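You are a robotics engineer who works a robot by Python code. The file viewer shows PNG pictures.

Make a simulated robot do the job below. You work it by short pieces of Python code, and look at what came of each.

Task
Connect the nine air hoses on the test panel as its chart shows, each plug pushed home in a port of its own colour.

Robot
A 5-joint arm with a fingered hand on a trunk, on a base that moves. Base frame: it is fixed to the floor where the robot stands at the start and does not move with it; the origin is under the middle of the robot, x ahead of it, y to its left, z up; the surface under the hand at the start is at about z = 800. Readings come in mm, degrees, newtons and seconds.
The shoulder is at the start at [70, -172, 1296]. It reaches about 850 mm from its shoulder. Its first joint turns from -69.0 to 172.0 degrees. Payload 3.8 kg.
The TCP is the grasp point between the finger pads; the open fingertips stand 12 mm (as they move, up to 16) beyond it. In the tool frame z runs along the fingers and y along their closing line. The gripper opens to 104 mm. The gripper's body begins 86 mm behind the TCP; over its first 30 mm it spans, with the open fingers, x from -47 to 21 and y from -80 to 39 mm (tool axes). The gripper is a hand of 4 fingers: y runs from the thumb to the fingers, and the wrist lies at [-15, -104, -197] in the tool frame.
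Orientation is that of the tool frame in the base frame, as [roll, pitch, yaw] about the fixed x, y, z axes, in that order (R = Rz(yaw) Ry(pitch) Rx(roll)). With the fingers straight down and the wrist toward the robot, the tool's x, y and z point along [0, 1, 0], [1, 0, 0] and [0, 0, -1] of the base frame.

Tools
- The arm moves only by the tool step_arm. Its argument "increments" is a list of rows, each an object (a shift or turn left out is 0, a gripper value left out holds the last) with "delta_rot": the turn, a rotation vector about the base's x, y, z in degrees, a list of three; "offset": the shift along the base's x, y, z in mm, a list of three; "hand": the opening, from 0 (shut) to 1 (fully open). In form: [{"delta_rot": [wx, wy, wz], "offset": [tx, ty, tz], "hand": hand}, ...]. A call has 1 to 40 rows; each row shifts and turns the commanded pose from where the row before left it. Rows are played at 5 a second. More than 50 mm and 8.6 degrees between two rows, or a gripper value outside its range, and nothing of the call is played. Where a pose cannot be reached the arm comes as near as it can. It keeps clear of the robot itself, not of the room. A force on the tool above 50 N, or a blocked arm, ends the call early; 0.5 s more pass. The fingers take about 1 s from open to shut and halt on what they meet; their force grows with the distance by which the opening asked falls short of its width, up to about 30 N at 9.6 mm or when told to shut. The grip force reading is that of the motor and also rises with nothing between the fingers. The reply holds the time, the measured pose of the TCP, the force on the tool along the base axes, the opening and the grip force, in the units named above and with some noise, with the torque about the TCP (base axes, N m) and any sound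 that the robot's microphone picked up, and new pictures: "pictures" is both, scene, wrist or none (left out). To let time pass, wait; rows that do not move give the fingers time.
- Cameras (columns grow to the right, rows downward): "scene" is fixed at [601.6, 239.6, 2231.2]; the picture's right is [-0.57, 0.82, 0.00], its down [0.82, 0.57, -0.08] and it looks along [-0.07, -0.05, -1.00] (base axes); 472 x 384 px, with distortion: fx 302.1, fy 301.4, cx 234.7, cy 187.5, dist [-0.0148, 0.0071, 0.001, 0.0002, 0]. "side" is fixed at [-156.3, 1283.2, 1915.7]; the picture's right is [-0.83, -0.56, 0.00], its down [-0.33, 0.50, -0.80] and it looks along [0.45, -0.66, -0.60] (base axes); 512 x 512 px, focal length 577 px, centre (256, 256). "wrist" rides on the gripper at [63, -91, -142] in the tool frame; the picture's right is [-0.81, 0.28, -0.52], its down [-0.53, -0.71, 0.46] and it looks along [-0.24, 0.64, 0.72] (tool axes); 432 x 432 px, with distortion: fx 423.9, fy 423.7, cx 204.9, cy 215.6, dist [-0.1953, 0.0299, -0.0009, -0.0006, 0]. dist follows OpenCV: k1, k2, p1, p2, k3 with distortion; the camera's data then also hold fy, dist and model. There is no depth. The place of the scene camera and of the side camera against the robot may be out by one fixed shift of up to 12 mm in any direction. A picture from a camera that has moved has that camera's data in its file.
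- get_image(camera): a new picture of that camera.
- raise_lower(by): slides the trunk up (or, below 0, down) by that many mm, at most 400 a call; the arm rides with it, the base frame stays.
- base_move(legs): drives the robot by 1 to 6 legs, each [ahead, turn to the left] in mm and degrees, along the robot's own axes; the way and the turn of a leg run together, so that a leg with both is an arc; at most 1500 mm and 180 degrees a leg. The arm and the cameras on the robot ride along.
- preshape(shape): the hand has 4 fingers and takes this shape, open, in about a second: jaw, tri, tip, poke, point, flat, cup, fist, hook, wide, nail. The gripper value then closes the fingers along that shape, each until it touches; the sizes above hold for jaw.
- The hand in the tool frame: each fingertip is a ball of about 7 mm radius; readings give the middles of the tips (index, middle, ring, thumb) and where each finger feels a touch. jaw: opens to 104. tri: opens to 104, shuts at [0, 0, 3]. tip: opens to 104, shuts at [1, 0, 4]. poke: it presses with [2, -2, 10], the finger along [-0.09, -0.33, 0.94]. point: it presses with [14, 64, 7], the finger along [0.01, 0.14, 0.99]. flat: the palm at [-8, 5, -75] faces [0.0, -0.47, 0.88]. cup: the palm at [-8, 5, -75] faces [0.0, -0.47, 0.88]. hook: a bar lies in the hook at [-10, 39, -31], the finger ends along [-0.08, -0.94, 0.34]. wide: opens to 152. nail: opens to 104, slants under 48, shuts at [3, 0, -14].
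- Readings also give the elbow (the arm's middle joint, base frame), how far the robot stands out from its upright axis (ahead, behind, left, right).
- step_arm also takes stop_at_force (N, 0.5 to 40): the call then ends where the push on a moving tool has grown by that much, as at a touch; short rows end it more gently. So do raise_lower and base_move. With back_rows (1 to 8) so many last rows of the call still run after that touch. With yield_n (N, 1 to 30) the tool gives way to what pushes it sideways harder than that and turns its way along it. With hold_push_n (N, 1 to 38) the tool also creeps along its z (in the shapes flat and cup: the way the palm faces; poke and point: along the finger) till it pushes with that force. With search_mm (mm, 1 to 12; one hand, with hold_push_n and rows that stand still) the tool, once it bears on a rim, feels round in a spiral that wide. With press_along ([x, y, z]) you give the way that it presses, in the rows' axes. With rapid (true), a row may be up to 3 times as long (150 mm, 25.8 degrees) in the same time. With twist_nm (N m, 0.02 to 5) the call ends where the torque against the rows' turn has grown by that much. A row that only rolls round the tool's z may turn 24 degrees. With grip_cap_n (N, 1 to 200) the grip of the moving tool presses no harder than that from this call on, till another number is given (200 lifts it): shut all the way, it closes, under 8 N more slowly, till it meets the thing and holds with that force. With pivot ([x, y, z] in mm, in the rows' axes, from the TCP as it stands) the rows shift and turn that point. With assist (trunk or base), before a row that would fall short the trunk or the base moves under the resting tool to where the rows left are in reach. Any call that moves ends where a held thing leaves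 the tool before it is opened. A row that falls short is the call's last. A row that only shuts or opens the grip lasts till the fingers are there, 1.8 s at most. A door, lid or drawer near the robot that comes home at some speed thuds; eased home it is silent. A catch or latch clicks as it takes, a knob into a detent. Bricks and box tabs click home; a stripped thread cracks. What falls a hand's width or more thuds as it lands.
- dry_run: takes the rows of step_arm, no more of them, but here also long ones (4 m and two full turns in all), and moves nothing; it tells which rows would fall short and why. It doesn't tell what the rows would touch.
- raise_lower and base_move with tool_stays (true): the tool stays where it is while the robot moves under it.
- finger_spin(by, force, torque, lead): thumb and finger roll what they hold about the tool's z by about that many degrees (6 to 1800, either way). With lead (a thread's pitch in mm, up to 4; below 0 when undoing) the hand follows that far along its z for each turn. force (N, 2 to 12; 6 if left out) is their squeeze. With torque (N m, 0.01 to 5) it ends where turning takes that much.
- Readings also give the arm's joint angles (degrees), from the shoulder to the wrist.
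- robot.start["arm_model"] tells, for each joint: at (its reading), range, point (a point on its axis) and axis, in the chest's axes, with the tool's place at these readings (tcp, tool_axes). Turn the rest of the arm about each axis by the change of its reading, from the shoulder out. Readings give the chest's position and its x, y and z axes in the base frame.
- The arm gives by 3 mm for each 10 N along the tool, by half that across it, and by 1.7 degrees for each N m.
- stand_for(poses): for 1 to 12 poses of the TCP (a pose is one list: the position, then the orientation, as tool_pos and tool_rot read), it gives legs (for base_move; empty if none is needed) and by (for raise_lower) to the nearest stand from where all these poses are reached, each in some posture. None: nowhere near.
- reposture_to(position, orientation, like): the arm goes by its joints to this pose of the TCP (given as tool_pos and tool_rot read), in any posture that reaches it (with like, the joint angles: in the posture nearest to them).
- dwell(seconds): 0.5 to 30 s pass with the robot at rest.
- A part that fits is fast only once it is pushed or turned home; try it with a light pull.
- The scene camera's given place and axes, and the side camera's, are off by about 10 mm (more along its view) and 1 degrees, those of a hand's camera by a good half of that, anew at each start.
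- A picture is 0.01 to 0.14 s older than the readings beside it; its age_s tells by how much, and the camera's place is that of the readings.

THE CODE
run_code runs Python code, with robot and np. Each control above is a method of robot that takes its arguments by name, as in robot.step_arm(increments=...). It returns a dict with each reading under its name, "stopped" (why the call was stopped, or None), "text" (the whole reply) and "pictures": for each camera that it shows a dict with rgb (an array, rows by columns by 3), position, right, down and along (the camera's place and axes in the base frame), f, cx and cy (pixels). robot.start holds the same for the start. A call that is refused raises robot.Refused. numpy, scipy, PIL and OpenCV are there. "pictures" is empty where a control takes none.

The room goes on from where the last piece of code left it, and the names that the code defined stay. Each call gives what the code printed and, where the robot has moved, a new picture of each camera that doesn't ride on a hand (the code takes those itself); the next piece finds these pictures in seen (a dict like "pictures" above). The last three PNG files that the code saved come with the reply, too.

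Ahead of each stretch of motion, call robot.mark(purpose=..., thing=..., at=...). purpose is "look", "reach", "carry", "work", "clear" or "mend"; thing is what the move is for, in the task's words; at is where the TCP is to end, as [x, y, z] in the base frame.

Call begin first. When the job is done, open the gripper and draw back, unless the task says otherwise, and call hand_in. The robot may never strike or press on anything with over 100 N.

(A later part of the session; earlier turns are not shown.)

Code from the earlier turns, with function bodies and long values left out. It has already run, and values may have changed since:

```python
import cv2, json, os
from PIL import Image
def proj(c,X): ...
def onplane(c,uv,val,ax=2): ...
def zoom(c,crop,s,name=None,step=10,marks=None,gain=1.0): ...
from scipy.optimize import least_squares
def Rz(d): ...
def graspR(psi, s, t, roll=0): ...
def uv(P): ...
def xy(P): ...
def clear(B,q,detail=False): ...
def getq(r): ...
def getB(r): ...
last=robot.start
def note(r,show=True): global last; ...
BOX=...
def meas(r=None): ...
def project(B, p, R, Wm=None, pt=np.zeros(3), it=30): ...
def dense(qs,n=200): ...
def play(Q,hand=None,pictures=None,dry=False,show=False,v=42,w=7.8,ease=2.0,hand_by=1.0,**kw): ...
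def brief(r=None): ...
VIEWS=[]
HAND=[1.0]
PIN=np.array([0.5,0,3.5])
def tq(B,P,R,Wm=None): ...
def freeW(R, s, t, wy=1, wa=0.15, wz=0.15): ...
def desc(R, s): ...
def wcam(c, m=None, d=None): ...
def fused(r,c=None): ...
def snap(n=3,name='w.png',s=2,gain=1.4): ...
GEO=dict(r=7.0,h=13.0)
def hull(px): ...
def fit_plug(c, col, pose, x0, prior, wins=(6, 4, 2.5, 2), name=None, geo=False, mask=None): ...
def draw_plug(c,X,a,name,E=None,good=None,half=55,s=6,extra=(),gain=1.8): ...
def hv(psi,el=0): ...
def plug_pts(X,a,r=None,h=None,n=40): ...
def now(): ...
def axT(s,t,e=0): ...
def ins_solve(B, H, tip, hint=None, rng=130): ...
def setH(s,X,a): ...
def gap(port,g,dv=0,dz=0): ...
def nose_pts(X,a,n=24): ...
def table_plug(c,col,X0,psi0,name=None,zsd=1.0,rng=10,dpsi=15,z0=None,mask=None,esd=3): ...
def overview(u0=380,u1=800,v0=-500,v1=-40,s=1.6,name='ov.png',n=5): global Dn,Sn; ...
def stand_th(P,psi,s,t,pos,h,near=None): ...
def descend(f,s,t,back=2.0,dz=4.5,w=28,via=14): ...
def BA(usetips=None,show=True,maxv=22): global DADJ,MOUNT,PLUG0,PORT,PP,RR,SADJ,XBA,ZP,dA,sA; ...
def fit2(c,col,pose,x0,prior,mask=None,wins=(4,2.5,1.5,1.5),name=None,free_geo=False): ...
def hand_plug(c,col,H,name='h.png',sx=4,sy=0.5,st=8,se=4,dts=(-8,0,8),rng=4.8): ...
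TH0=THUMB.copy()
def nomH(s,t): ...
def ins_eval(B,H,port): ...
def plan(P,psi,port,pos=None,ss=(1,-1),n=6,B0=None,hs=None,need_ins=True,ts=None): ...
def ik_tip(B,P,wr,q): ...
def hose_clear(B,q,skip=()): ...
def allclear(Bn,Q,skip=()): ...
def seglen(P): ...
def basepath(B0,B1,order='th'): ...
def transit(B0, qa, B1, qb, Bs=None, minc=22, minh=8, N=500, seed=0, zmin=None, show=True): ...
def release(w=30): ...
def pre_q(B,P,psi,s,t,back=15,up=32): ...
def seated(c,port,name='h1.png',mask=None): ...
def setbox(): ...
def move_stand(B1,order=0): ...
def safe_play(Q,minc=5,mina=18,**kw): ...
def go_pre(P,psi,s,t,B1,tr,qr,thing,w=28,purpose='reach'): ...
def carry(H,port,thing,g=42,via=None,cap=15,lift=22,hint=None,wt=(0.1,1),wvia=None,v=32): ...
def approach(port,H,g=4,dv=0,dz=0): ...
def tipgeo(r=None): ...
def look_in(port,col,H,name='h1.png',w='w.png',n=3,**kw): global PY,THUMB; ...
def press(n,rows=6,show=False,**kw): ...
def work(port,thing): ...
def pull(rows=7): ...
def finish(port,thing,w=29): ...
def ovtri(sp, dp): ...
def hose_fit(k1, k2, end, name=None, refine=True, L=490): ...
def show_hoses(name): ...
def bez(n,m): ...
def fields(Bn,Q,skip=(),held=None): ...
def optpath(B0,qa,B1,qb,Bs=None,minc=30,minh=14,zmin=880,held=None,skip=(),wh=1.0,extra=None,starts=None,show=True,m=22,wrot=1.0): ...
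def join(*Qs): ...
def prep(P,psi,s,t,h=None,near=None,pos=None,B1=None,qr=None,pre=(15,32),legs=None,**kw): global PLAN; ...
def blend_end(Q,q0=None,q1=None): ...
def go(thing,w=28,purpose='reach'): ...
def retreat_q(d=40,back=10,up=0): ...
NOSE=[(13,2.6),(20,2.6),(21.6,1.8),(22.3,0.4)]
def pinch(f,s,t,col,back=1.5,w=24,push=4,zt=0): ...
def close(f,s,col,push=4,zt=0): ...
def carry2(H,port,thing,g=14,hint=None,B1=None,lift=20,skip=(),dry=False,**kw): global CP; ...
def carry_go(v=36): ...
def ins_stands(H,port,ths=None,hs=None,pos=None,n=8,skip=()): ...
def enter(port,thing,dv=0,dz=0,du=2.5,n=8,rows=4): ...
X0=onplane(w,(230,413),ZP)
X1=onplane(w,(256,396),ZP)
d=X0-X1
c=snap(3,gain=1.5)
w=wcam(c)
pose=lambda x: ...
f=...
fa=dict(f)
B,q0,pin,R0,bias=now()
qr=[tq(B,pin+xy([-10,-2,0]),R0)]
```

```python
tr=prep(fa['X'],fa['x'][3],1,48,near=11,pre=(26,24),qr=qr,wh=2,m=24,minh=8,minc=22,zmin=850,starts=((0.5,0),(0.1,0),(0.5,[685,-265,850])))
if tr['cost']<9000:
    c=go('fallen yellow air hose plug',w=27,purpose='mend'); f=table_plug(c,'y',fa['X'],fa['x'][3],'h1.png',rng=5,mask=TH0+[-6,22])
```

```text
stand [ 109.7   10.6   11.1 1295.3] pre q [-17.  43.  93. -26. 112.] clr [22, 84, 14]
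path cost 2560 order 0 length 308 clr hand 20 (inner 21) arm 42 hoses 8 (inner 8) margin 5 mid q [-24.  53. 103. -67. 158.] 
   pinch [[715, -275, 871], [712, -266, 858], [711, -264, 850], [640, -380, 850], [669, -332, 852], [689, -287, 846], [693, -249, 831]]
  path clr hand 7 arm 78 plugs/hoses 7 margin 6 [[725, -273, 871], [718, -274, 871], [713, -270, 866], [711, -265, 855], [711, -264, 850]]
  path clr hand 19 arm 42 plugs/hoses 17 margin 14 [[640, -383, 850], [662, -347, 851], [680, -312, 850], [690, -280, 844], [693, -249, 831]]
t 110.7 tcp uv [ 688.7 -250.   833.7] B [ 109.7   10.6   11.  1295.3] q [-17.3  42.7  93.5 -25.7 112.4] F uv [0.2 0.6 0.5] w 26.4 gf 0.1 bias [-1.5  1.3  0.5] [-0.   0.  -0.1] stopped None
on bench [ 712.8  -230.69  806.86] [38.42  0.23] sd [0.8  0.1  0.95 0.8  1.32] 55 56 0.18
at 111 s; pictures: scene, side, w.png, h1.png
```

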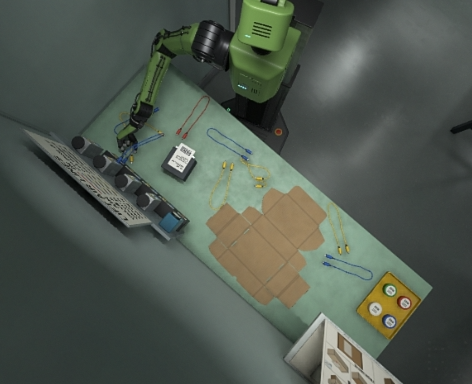

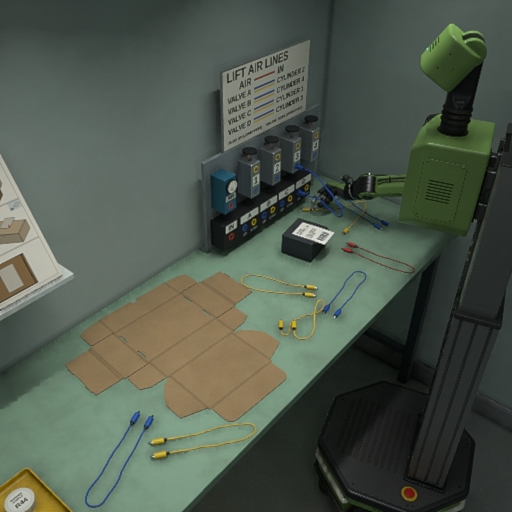

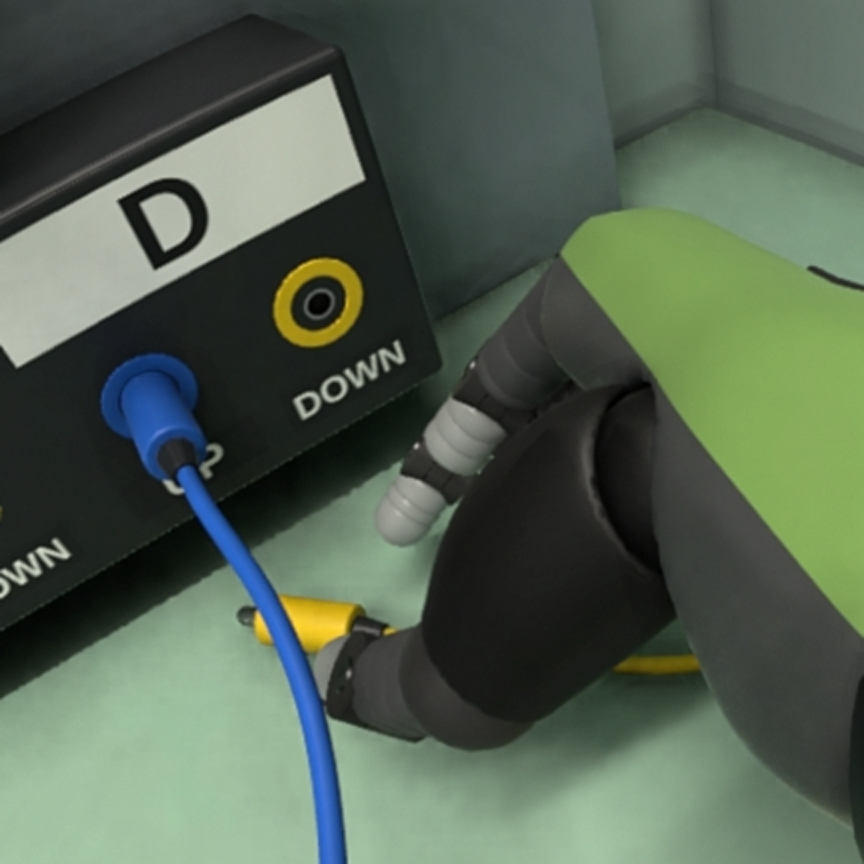

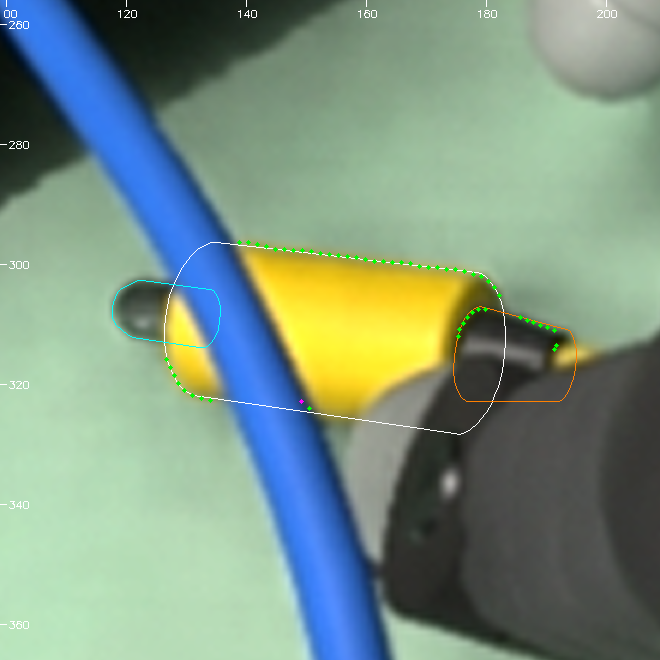

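```python
CAP=15
def pinch(f,s,t,col,back=1.0,w=None,push=6,zt=0,via=14):
    Q=descend(f,s,t,back=back,dz=2.5+zt,via=via); r=play(Q,hand=None if w is None else w/104,v=18,hand_by=0.6)
    if r['stopped']: print(r['text']); raise RuntimeError('stopped')
    rows=[{'offset':[0,0,-1.2]}]*3
    for i in range(3):
        r=note(robot.step_arm(increments=rows,hold_push_n=push,press_along=[0,0,-1],grip_cap_n=CAP),False); z=(now()[2]+now()[4])[2]; t_=r.get('touch') or [None]*4; print('pressed',r['ft_force'],'pinch z %.1f'%z,t_)
        if r['ft_force'][2]>push-2.2: break
        rows=[{'offset':[0,0,-0.8]}]*2
    if not(t_[0] and t_[3]) or z>ZP+2.5+zt: print('UNEXPECTED TOUCH'); snap(3,gain=2); return None
    return close(f,s,col,push,zt)
def close(f,s,col,push=6,zt=0):
    r=note(robot.step_arm(increments=[{'hand':0.0},{},{}],hold_push_n=push,press_along=[0,0,-1],grip_cap_n=CAP),False); HAND[0]=0
    for i in range(2):
        ft=np.array(r['fingertips'])
        if r['grasp_force']>5 and np.linalg.norm(ft[0]-ft[3])<26.5: break
        print('still closing',r['grasp_force'],r['fingertips'],r.get('touch')); r=note(robot.step_arm(increments=[{},{}],hold_push_n=push-2,press_along=[0,0,-1]),False)
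    brief(); p,R=fused(last); Hg=setH(s,R.T@(np.r_[f['X'][:2],ZP+zt]-p),R.T@hv(f['x'][3])); Hg['X'][1]=-0.5; print('expected in hand',Hg['X'],round(Hg['t'],1),round(Hg['e'],1),r['fingertips'])
    H=look_in(None,col,Hg,st=2,se=2,dts=(0,),rng=3.6); return H or Hg
H=pinch(f,1,48,'y',via=10)
```

```text
pinch pose [38.2 49.2  0. ] [-10.87  35.8   85.96 -22.28 104.84] {'table_hand': 2, 'manifold_hand': 17}
path: hand clr 3 (at 0.99) arm 79 tcp 11 joint margin 49; tcp uv [[690, -251, 833], [695, -247, 832], [700, -244, 831], [703, -241, 829], [706, -238, 826], [708, -237, 823], [710, -235, 820], [711, -235, 816]] [ 711. -234.  811.]
pressed [-0.2, 0.2, 7.3] pinch z 808.5 [[-4.9, 20.9, 11.0], None, None, [-3.8, -23.7, 12.2]]
t 114.0 tcp uv [ 711.4 -235.4  811.8] B [ 109.2   12.1   11.  1296.9] q [-10.8  35.9  85.8 -21.9 104.8] F uv [1.1 0.2 5.2] w 4.1 gf 10.8 bias [-0.1 -2.2 -0. ] [ 0.1  0.1 -0.1] stopped None
expected in hand [-1.28 -0.5   6.08] 49.3 -0.1 [[0.9, 12.2, 5.2], [-8.9, -4.0, -47.7], [-25.2, -6.8, -55.7], [1.4, -13.2, 4.4]]
in hand [ 0.04 -0.53  3.91 49.17  0.09] sd [0.4  0.58 1.2  1.93 1.74] 21 23 0.24
rings {'Dy': ([-0.9, 0.8], 11.63, 48)}
plug centre from the tips middle: along -1.4, outward 0.3; tips apart 25.4 w 4.1 gf 10.8 [[-1.8, 10.9, 8.2], None, None, [-1.9, -12.7, 8.5]]
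   e from the tips -0.6
at 114 s; pictures: scene, side, w.png, h1.png
```

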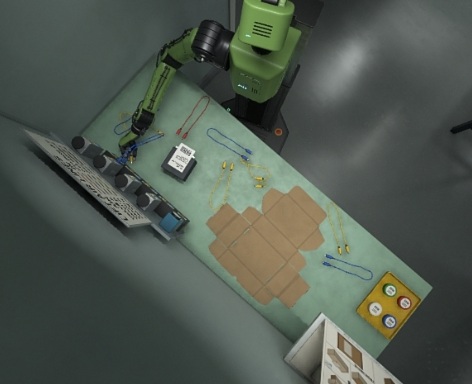

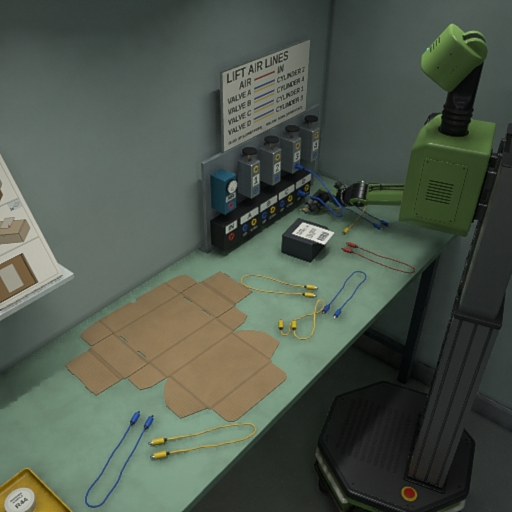

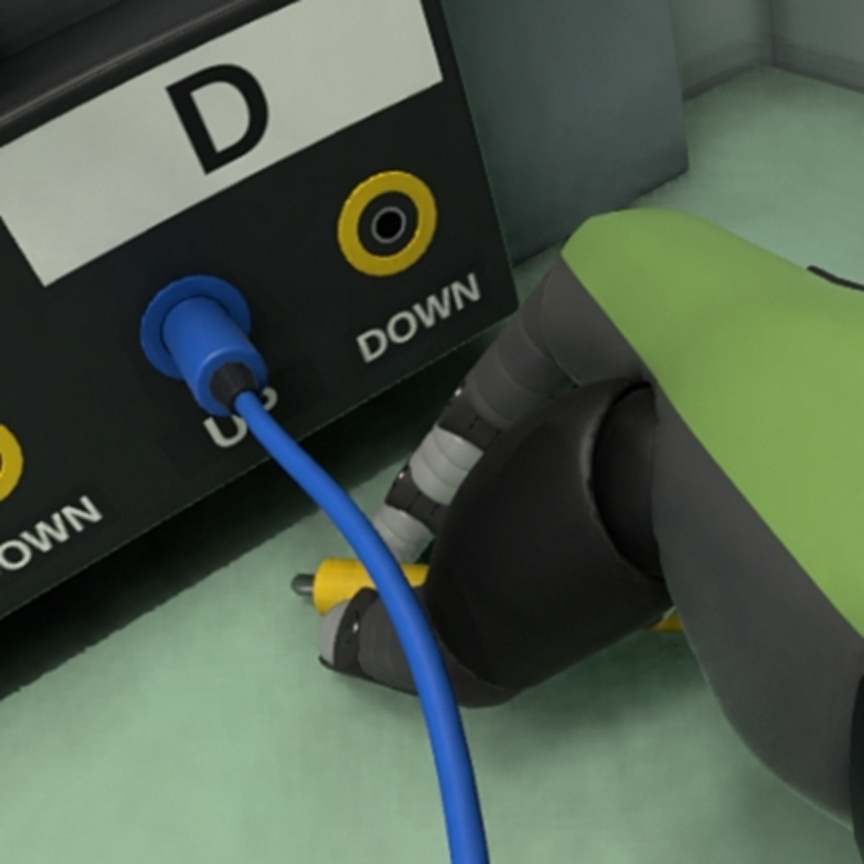

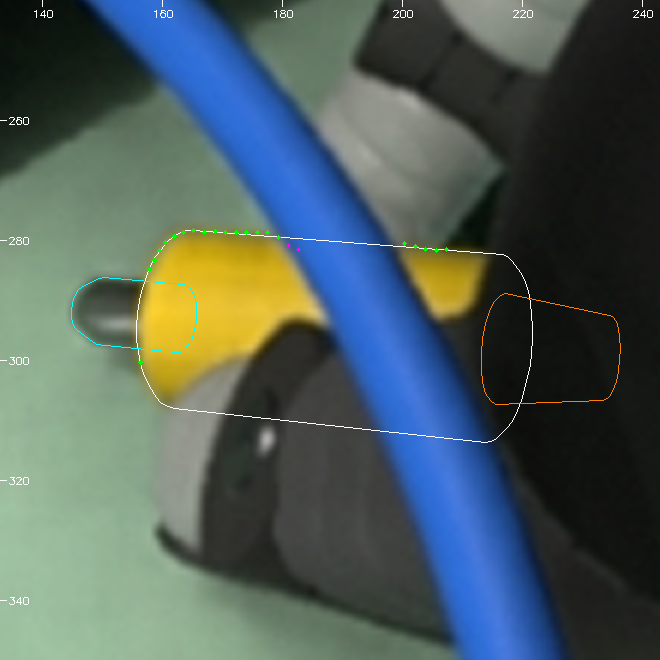

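```python
def cmd_off():
    r=robot.dry_run(increments=[{}]); p,R=meas(); return np.mean(r['fingertips at the last pose, as now bent (base frame)'],0)-(p+R@np.mean(last['fingertips'],0))
def carry_go(v=36):
    L=CP; tr=L['tr']; H=L['H']; port=L['port']; robot.mark(purpose='carry',thing=L['thing'],at=list(gap(port,L['g']+25).round(0))); q0=getq(last)
    first=[dense([q0,L['ql']],20),tr['Q1']]; off=cmd_off(); print('command offset',off)
    if tr['move']:
        safe_play(join(*first),v=v,grip_cap_n=CAP)
        if L.get('legs'): drive(L['legs'],L['B1'],tr['order'])
        else: move_stand(L['B1'],tr['order'])
    B=getB(last); bias=now()[4]*0.5+(0 if tr['move'] else np.array([0,0,np.clip(off[2],-7,0)]))
    qs=[ins_solve(B,H,gap(port,g)-bias,hint=L['ro'])[0][1] for g in (L['g']+18,L['g'])]
    if tr['move']: Q=join(blend_end(tr['Q2'],getq(last),qs[0]),dense(qs,20))
    else: Q=join(first[0],blend_end(tr['Q1'],None,qs[0]),dense(qs,20))
    safe_play(Q,v=v,grip_cap_n=CAP,ease=2.5); brief()
H=setH(1,[-0.3,-0.5,4.3],axT(1,49.2,0))
carry2(H,'Dy','yellow air hose plug to valve D yellow port',g=7,hint=21,dry=True,wh=2,m=24,minh=8,minc=16,zmin=830,lift=16,starts=((0.5,0),(0.5,[690,-265,840])))
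if CP['tr']['cost']<6000: carry_go(v=30); H1=look_in('Dy','y',H,st=2.5,se=2)
```

```text
roll 23 [ -9.  39. 105. -69. 149.] clr [24, 109, 19]
path cost 289 order 0 length 66 clr hand 12 (inner 14) arm 95 hoses 4 (inner 7) margin 23 mid q [ -9.  37.  92. -42. 130.] 
   pinch [[711, -234, 826], [709, -244, 829], [707, -253, 834], [707, -258, 839], [706, -261, 845], [704, -265, 854], [701, -269, 862], [697, -273, 871]]
command offset [-0.68  1.83 -4.06]
  path clr hand -2 arm 79 plugs/hoses 6 margin 25 [[713, -231, 810], [709, -246, 830], [707, -259, 844], [702, -267, 864], [715, -272, 875]]
STOPPED stopped in row 4: the held thing left the tool; the commanded pose is now the measured one
time_s: 115.2
tool_pos: [678.3, -313.7, 827.5]
tool_rot: [-175.8, -47.6, 29.9]
ft_force: [-0.8, -0.7, 0.6]
ft_torque: [0.01, -0.02, 0.02]
gripper_width: 0.2
grasp_force: 8.0
shape: tip
fingertips: [[0.9, 6.6, 4.1], [-9.4, -4.0, -48.7], [-25.2, -6.8, -55.7], [-0.4, -7.0, 2.4]]
joint angles: [-12.6, 38.9, 0.0, 91.7, 0.0, -31.4, 111.7]
elbow: [222.9, -357.7, 1031.9]
joints allow a turn about the tool's z of: [0.0, 0.0]
trunk travel left (down, up): [-749.0, 191.0]
robot x, y, heading: [110.0, 12.9, 10.8]
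stands out: [514.0, 272.0, 309.0, 500.0]
chest position: [109.7, 11.8, 1296.2]
chest axes: [[0.9817, 0.1905, -0.0001], [-0.1905, 0.9817, 0.0002], [0.0001, -0.0002, 1.0]]
stopped in row 4: the held thing left the tool; the commanded pose is now the measured one
Traceback (most recent call last):
  File "code88", line 18, in <module>
    if CP['tr']['cost']<6000: carry_go(v=30); H1=look_in('Dy','y',H,st=2.5,se=2)
                              ~~~~~~~~^^^^^^
  File "code88", line 15, in carry_go
    safe_play(Q,v=v,grip_cap_n=CAP,ease=2.5); brief()
    ~~~~~~~~~^^^^^^^^^^^^^^^^^^^^^^^^^^^^^^^
  File "code55", line 20, in safe_play
    if r['stopped']: print(r['text']); raise RuntimeError('stopped')
                                       ^^^^^^^^^^^^^^^^^^^^^^^^^^^^^
RuntimeError: stopped
at 115 s; pictures: scene, side
```

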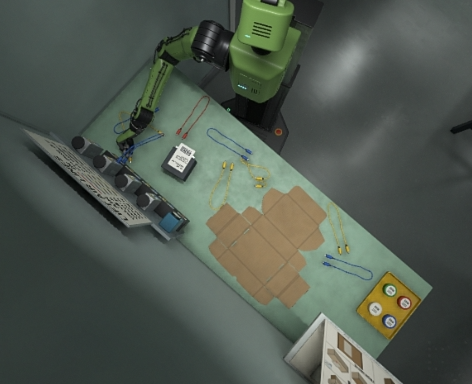

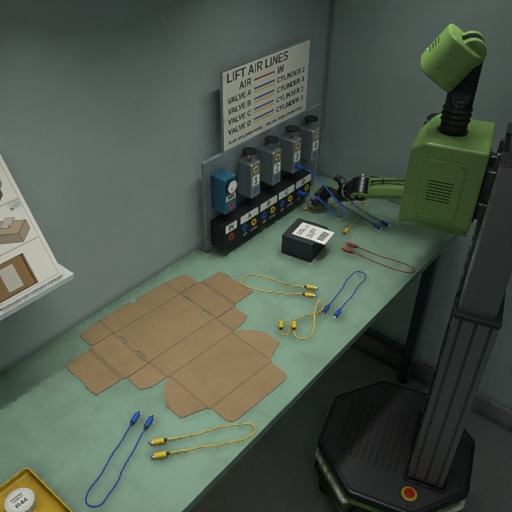

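```python
c=snap(3,gain=1.5); f=table_plug(c,'y',fa['X'],fa['x'][3],'h1.png',rng=10,mask=TH0+[4,-8]); brief()
```

```text
Traceback (most recent call last):
  File "code89", line 2, in <module>
    c=snap(3,gain=1.5); f=table_plug(c,'y',fa['X'],fa['x'][3],'h1.png',rng=10,mask=TH0+[4,-8]); brief()
                          ~~~~~~~~~~^^^^^^^^^^^^^^^^^^^^^^^^^^^^^^^^^^^^^^^^^^^^^^^^^^^^^^^^^^
TypeError: 'NoneType' object is not subscriptable
at 115 s; pictures: w.png
```

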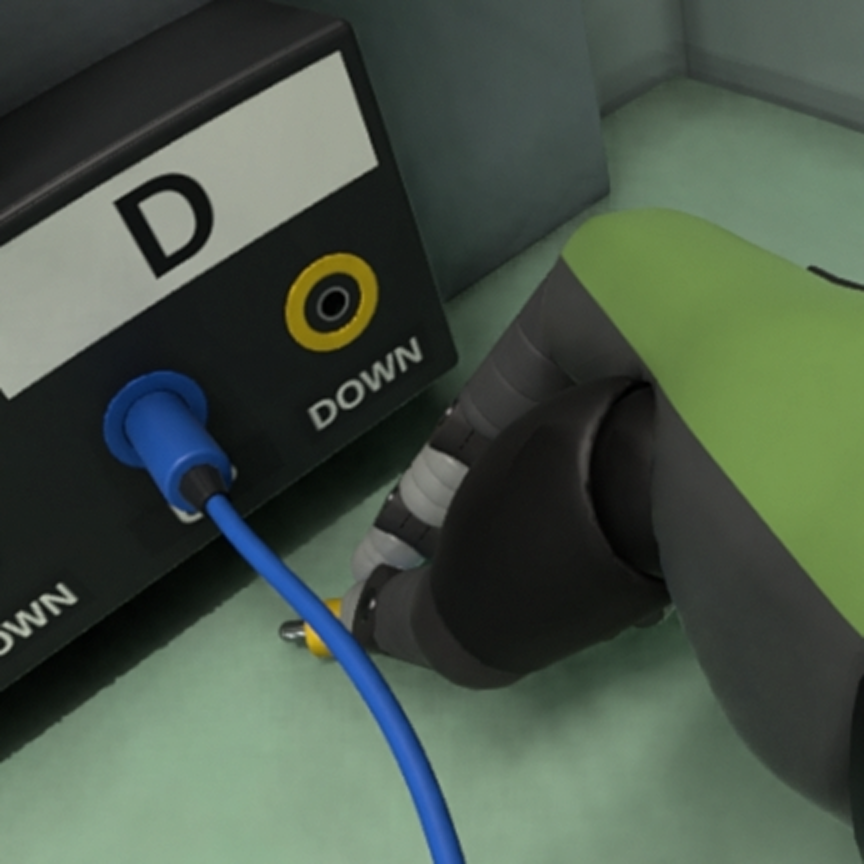

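```python
import inspect
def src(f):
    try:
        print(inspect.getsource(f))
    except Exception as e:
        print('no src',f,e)
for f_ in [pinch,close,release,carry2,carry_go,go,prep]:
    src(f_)
```

```text
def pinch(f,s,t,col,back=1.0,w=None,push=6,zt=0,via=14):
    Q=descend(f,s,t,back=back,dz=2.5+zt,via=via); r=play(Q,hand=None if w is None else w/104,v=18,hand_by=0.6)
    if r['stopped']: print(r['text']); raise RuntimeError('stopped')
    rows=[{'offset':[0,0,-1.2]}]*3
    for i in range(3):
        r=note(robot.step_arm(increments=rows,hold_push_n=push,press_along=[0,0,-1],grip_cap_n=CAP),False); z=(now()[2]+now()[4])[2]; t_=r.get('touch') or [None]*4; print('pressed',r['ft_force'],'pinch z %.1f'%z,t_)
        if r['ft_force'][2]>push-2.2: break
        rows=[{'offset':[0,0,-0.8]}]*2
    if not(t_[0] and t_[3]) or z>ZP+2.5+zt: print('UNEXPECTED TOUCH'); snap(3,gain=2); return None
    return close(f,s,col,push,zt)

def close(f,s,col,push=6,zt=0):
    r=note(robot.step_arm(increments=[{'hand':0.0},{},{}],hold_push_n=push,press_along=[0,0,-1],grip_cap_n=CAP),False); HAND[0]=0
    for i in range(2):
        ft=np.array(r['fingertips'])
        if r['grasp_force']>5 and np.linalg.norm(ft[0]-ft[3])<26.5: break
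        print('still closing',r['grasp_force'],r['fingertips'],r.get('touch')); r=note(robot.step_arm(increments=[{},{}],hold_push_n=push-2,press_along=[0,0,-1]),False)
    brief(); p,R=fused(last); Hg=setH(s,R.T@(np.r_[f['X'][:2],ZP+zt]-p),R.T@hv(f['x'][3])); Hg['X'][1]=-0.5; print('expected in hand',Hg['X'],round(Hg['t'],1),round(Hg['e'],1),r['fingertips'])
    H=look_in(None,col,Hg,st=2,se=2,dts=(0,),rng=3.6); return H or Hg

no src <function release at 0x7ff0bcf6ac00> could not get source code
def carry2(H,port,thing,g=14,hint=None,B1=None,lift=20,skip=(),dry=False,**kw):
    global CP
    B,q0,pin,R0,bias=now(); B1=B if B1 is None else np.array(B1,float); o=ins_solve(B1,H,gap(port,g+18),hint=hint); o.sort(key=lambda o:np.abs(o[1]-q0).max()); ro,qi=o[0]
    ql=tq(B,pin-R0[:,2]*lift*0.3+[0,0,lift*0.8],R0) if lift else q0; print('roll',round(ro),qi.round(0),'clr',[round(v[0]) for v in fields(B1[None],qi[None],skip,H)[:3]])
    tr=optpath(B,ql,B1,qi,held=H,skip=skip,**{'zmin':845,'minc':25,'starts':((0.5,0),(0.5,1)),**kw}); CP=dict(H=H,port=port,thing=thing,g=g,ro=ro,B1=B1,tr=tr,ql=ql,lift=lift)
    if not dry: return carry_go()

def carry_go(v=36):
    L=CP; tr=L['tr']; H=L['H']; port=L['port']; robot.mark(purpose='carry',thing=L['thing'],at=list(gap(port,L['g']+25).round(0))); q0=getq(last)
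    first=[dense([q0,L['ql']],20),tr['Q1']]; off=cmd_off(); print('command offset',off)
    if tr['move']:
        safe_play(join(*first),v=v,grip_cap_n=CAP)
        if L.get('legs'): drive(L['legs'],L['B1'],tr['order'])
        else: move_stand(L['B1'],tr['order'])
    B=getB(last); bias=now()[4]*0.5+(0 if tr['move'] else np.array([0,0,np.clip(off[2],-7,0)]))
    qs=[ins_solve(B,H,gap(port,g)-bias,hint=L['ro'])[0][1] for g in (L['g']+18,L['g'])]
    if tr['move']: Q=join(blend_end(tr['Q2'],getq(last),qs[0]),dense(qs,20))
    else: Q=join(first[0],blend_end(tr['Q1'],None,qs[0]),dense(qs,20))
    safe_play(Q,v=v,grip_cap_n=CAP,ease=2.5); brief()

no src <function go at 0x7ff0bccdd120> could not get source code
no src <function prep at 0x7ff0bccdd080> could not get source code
at 115 s; pictures: none, as the robot has not moved
```

```python
robot.mark(purpose='mend',thing='yellow hose plug',at=[678,-314,828])
release(27)
c=snap(4,gain=1.6)
f_old=f
fn=table_plug(c,'y',f_old['X'],f_old['x'][3],'h1.png',mask=TH0+[-6,22])
print(fn and (uv(fn['X']).round(1),fn['x'].round(1)))
```

```text
on bench [ 712.12 -241.94  806.85] [45.94  0.72] sd [ 16.34  23.84   1.   131.59   3.  ] 28 31 0.32
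(array([ 712.1, -241.9,  806.9]), array([ 684.9, -310.8,  806.9,   45.9,    0.7]))
at 116 s; pictures: scene, side, w.png, h1.png
```

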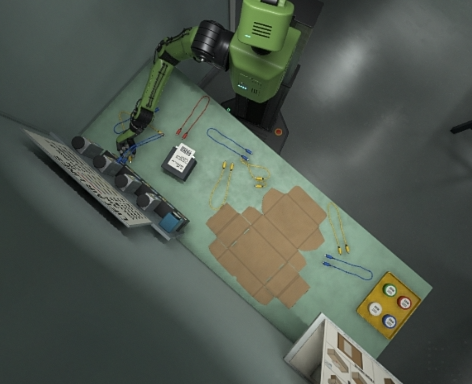

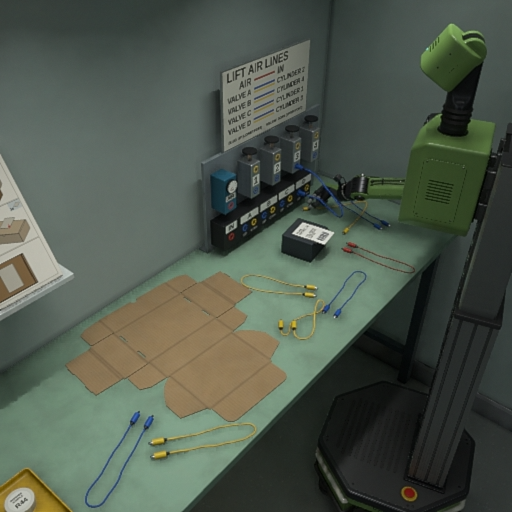

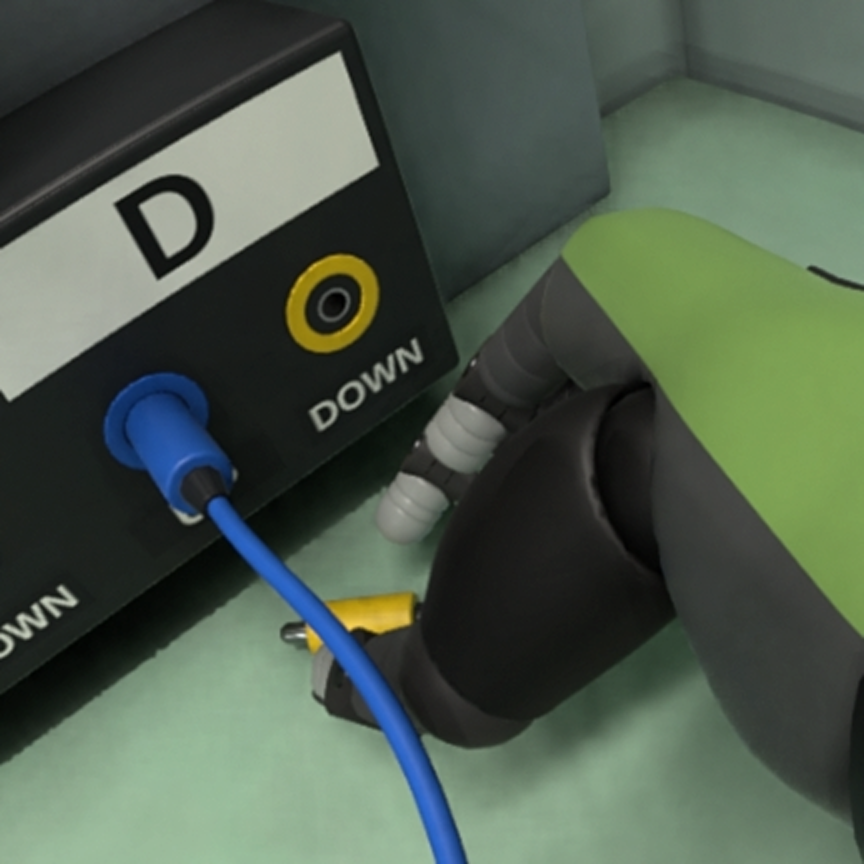

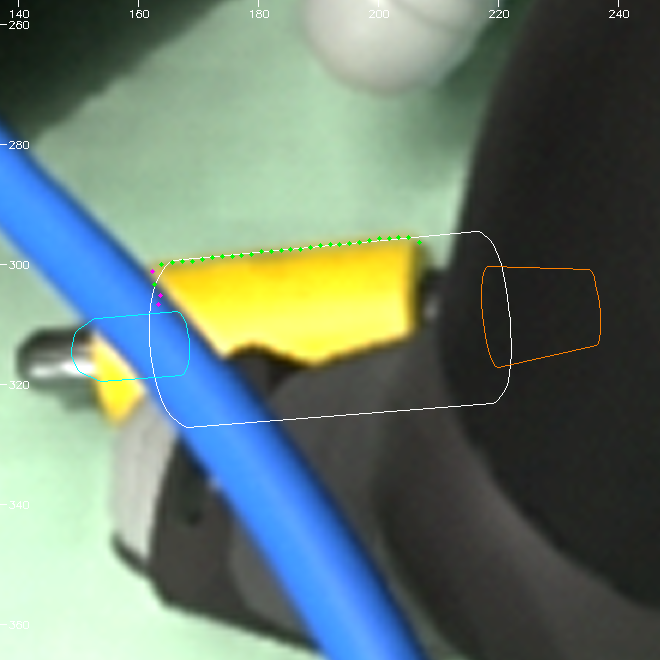

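```python
print(GEO,NOSE); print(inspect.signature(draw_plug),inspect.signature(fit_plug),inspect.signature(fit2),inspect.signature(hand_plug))
wc=wcam(c)
def manual(c,nose_px,rear_px,edge_pts,X0,psi0,side=None):
    wc=wcam(c)
    def res_(x):
        X=np.r_[x[:2],ZP]; a=hv(x[2]); out=[]
        if nose_px is not None: out+=list((proj(wc,X+a*20.0)-nose_px)*0.7)
        hp=hull(np.array([proj(wc,p) for p in plug_pts(X,a)]))
        for e_ in edge_pts: out.append(cv2.pointPolygonTest(hp.astype(np.float32).reshape(-1,1,2),(float(e_[0]),float(e_[1])),True))
        return np.array(out)
    s=least_squares(res_,np.r_[X0[:2],psi0],diff_step=1e-3,x_scale=[1,1,2]); print(s.fun.round(2)); X=np.r_[s.x[:2],ZP]
    return dict(X=X,x=np.r_[X,s.x[2],0])
fm=manual(c,np.array([141.5,315]),None,[(166,299.3),(180,298),(195,296.3),(204,295.4),(207.2,299),(155.5,326.3),(152.5,319)],fn['X']+hv(45)*5,45)
print(uv(fm['X']).round(1),fm['x'])
im=c['rgb']; S=8; x0_,y0_=130,280
big=cv2.resize(np.clip(im[y0_:y0_+60,x0_:x0_+100]*1.6,0,255).astype(np.uint8),None,fx=S,fy=S,interpolation=cv2.INTER_CUBIC)
for pts,colr in((plug_pts(fm['X'],hv(fm['x'][3])),(255,255,255)),(nose_pts(fm['X'],hv(fm['x'][3])),(0,255,255))):
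    hp=hull(np.array([proj(wc,p) for p in pts])); cv2.polylines(big,[((hp-[x0_,y0_]+0.5)*S).astype(np.int32)],True,colr,1)
Image.fromarray(big).save('h1.png')
```

```text
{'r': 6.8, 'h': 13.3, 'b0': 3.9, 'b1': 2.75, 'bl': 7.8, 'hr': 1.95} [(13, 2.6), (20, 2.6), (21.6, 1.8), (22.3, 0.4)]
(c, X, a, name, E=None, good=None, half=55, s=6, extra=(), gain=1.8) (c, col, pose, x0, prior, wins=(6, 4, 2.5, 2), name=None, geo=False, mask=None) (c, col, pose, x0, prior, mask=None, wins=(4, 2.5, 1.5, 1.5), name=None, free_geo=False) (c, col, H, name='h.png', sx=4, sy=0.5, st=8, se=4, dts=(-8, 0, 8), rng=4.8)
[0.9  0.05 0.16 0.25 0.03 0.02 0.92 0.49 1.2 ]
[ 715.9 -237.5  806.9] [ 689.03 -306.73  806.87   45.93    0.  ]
at 116 s; pictures: h1.png
```

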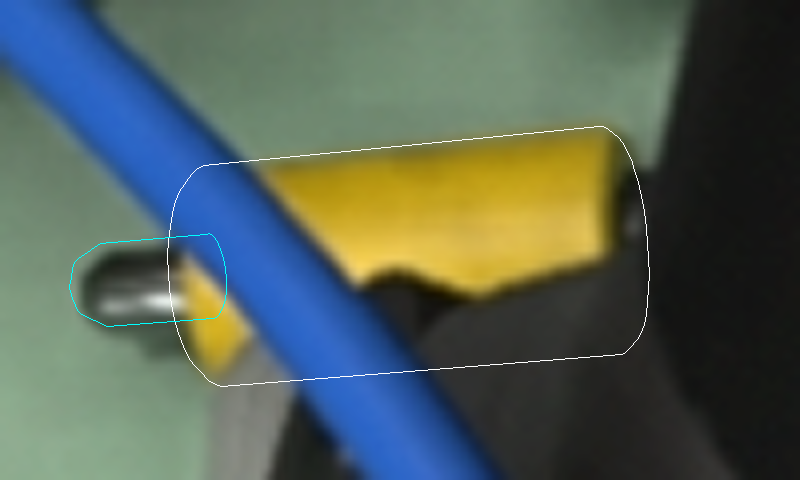

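```python
B,q0,pin,R0,bias=now(); print(uv(pin),bias,desc(R0,1))
for t_ in (46,48,52):
    Q=descend(fm,1,t_,back=1.2,dz=2.5,via=8)
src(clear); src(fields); print(BOX)
```

```text
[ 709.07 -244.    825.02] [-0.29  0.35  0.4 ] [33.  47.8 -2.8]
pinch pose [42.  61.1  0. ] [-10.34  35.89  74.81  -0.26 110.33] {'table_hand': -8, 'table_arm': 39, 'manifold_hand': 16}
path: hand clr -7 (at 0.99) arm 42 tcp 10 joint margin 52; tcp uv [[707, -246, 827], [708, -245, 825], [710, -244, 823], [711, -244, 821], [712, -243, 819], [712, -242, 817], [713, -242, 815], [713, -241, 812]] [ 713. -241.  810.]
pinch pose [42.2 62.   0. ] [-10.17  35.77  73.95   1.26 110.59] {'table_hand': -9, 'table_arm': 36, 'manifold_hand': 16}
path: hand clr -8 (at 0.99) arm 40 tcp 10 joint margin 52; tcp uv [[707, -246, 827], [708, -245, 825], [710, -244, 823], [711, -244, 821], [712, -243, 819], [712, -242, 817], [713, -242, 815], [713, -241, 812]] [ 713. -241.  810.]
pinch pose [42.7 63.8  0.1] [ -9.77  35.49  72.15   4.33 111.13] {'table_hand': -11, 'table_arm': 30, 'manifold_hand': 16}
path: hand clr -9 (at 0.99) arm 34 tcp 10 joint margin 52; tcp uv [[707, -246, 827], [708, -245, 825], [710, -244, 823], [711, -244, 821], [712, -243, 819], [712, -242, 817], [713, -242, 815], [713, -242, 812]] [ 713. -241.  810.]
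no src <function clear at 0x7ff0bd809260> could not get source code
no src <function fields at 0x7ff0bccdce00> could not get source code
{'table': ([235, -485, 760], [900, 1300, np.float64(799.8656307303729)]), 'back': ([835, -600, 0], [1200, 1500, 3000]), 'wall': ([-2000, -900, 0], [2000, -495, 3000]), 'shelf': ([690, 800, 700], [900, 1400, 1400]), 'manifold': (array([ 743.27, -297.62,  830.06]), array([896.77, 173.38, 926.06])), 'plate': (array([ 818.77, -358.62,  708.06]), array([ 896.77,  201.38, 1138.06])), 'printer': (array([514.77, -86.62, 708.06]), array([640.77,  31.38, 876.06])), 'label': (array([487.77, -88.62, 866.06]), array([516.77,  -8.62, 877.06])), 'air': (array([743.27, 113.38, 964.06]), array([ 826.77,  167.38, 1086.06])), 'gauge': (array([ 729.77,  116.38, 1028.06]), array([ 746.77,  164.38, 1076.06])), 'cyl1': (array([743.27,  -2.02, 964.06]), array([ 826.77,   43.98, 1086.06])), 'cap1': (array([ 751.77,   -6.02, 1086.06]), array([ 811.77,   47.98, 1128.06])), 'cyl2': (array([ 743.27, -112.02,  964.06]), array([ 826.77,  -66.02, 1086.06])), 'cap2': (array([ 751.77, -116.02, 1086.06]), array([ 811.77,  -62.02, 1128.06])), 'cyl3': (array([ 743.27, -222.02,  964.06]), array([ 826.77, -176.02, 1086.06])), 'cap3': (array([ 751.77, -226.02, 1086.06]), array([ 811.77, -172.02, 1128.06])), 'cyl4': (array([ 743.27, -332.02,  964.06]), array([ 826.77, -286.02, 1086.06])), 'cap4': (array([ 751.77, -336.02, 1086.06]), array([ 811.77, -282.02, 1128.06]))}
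at 116 s; pictures: none, as the robot has not moved
```

```python
Pg=np.r_[fm['X'][:2],ZP]
for psi_ in (46,43,40):
  for h_ in (1296,1250,1350):
    try: print(psi_,h_,stand_th(Pg,psi_,1,48,B[:2],h_,near=B[2]))
    except Exception as e: print('err',e)
print(B)
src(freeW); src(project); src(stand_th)
```

```text
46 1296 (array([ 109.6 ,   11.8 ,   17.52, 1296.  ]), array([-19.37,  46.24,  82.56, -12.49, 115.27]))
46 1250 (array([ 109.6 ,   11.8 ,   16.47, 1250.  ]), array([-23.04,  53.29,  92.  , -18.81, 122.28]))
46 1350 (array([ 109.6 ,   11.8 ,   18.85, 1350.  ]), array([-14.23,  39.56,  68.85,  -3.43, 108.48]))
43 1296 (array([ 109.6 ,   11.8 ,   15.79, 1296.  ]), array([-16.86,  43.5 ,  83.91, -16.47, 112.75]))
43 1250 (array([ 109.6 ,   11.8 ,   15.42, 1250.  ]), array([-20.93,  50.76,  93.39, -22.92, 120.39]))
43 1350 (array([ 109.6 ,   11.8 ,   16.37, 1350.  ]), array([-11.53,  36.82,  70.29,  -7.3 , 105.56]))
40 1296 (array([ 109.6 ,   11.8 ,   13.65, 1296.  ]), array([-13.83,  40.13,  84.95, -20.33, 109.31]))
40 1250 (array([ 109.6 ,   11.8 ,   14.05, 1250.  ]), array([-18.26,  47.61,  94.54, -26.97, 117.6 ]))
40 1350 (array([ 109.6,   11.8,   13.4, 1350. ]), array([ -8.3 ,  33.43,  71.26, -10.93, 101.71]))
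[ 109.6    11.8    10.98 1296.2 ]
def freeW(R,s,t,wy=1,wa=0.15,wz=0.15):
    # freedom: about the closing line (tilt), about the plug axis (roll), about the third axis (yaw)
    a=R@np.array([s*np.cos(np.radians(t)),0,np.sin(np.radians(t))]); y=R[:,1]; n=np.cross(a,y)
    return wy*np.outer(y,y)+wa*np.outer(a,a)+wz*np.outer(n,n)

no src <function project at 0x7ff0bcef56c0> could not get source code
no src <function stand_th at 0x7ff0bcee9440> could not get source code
at 116 s; pictures: none, as the robot has not moved
```

```python
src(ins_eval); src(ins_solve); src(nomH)
Hn_=nomH(1,48)
for th_ in (11,14,16,17.5):
    Bx=np.r_[B[:2],th_,B[3]]
    print(th_,ins_eval(Bx,Hn_,'Dy'),[(round(o_[0]),o_[1].round(0)) for o_ in ins_solve(Bx,Hn_,gap('Dy',0))])
```

```text
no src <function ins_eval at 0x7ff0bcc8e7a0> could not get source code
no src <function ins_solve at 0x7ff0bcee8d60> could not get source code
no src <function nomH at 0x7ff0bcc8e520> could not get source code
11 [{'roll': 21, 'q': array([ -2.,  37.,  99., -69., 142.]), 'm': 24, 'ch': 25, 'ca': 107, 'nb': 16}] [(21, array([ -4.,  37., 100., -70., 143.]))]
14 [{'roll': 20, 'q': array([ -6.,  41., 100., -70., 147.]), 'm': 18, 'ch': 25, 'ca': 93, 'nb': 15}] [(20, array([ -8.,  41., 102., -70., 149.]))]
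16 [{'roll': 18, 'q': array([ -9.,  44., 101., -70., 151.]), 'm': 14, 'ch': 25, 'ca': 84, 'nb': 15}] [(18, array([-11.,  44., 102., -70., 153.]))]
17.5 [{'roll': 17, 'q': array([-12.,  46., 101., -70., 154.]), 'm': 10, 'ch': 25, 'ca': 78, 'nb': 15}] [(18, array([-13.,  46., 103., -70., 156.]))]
at 116 s; pictures: none, as the robot has not moved
```

```python
robot.mark(purpose='mend',thing='yellow hose plug',at=list(np.round(Pg,0)))
r=note(robot.base_move(legs=[[0,5.2]],tool_stays=True),False); print(r['stopped']); brief()
B,q0,pin,R0,bias=now(); print(B,q0,uv(pin),desc(R0,1))
c=snap(4,gain=1.6)
wc=wcam(c); print(proj(wc,fm['X']+hv(46)*20),proj(wc,fm['X']-hv(46)*13))
```

```text
None
t 117.4 tcp uv [ 707.6 -246.4  827.6] B [ 109.7   11.7   12.2 1296.2] q [-14.   40.7  91.6 -30.9 114.2] F uv [ 0.7 -0.1 -0.7] w 26.9 gf 0.0 bias [-0.2  0.3  0.6] [ 0.2 -0.1  0.1] stopped None
[ 109.7    11.7    12.16 1296.2 ] [-14.   40.7  91.6 -30.9 114.2] [ 709.99 -244.81  825.03] [33.4 47.5 -3.1]
[143.3  316.99] [207.42 312.01]
at 118 s; pictures: scene, side, w.png
```

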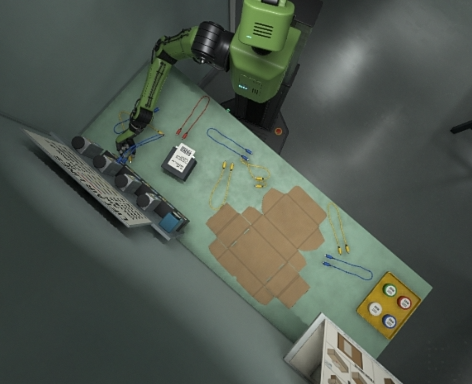

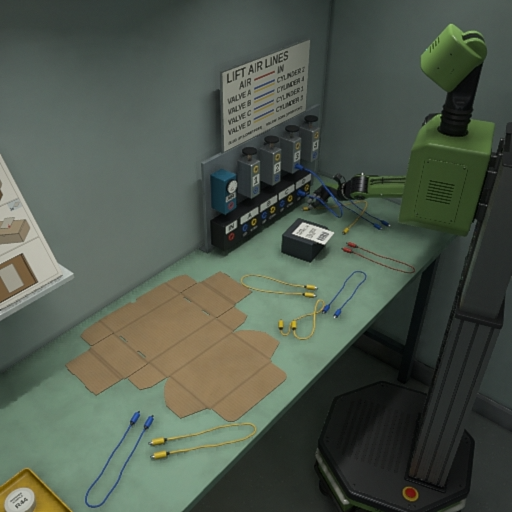

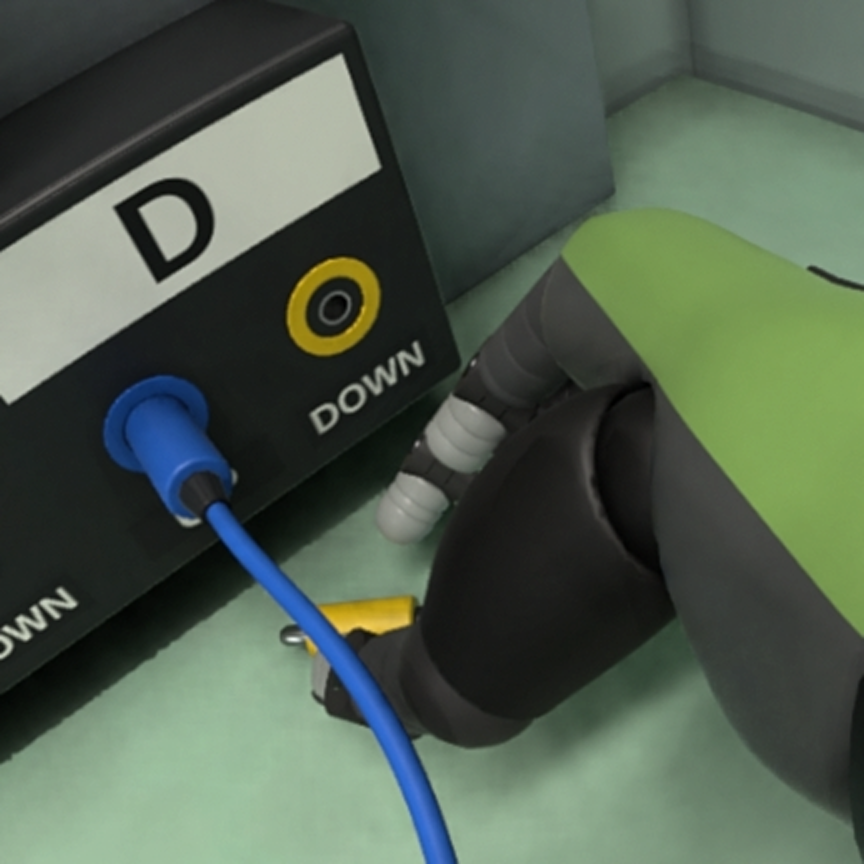

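```python
print(r['text'][:900])
```

```text
time_s: 117.4
tool_pos: [679.9, -314.8, 827.6]
tool_rot: [-175.3, -47.6, 30.1]
ft_force: [0.7, -0.2, -0.7]
ft_torque: [-0.02, 0.03, -0.01]
gripper_width: 26.9
grasp_force: 0.0
shape: tip
fingertips: [[-0.1, 20.2, 4.3], [-9.4, -3.4, -47.4], [-25.2, -6.8, -55.7], [-0.7, -21.6, 3.2]]
joint angles: [-14.0, 40.7, 0.0, 91.6, 0.0, -30.9, 114.2]
elbow: [227.8, -361.8, 1038.8]
trunk travel left (down, up): [-749.0, 191.0]
robot x, y, heading: [108.9, 14.0, 12.2]
stands out: [511.0, 272.0, 309.0, 510.0]
chest position: [109.7, 11.7, 1296.2]
chest axes: [[0.9776, 0.2106, 0.0], [-0.2106, 0.9776, 0.0003], [0.0001, -0.0003, 1.0]]
cut short: leg 1
at 118 s; pictures: none, as the robot has not moved
```

```python
B,q0,pin,R0,bias=now()
B1=np.r_[B[:2],16.3,B[3]]
Rg=graspR(44.5,1,48); Ppre=Pg-hv(45)*4+[0,0,24]
qpre,Rg2=project(B1,Ppre,Rg,freeW(Rg,1,48,1,0.01,0.08),PIN); print(desc(Rg2,1),qpre)
# where that posture puts the pinch before the turn
Bs=np.array([np.r_[B[:2],th_,B[3]] for th_ in np.linspace(B[2],16.3,6)])
ch,ca,cn,P_=allclear(Bs,np.tile(qpre,(6,1))); print(ch.round(0),ca.round(0),cn.round(0),P_.round(0))
Q=dense([q0,qpre],20); ch,ca,cn,P_=allclear(np.tile(B,(len(Q),1)),Q); print(ch.round(0),ca.round(0),cn.round(0),P_[::4].round(0))
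```

```text
[44.5 47.5 -0. ] [-20.9   49.08  88.75 -18.19 118.13]
[19. 19. 19. 19. 17. 13.] [61. 64. 66. 68. 71. 73.] [50. 43. 35. 27. 20. 13.] [[ 693. -284.  831.]
 [ 697. -275.  831.]
 [ 701. -267.  831.]
 [ 705. -258.  831.]
 [ 709. -249.  831.]
 [ 713. -241.  831.]]
[13. 13. 13. 14. 14. 14. 14. 15. 15. 15. 15. 16. 16. 16. 17. 17. 18. 18. 18. 19.] [100.  98.  96.  94.  92.  89.  87.  85.  83.  81.  79.  77.  75.  73.  71.  69.  67.  65.  63.  61.] [13. 15. 17. 19. 21. 23. 25. 27. 29. 31. 33. 35. 37. 39. 41. 43. 45. 47. 49. 50.] [[ 710. -245.  825.]
 [ 707. -254.  826.]
 [ 703. -263.  827.]
 [ 699. -271.  828.]
 [ 696. -278.  829.]]
at 118 s; pictures: none, as the robot has not moved
```

```python
robot.mark(purpose='mend',thing='yellow hose plug',at=list(np.round(Pg,0)))
safe_play(Q,v=30)
move_stand(B1); brief()
B,q0,pin,R0,bias=now(); print(B,q0,uv(pin),desc(R0,1))
c=snap(4,gain=1.6)
fn=table_plug(c,'y',fm['X'],fm['x'][3],'h1.png',mask=TH0+[-6,22])
```

```text
path clr hand 13 arm 61 plugs/hoses 13 margin 45 [[710, -245, 825], [706, -256, 826], [701, -267, 827], [697, -276, 829], [693, -284, 831]]
t 120.2 tcp uv [ 712.9 -239.9  833.5] B [ 109.4   11.2   16.4 1294.7] q [-20.8  49.1  88.9 -18.3 118.1] F uv [-0.4 -0.3  0.2] w 26.9 gf 0.1 bias [0.5 1.3 0.9] [-0.1 -0.  -0.1] stopped None
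[ 109.4    11.2    16.41 1294.7 ] [-20.8  49.1  88.9 -18.3 118.1] [ 714.41 -238.95  830.61] [44.7 47.6  0.1]
on bench [ 715.23 -237.7   806.86] [45.15  0.19] sd [0.84 0.22 1.   1.94 2.9 ] 23 23 0.24
at 120 s; pictures: scene, side, w.png, h1.png
```

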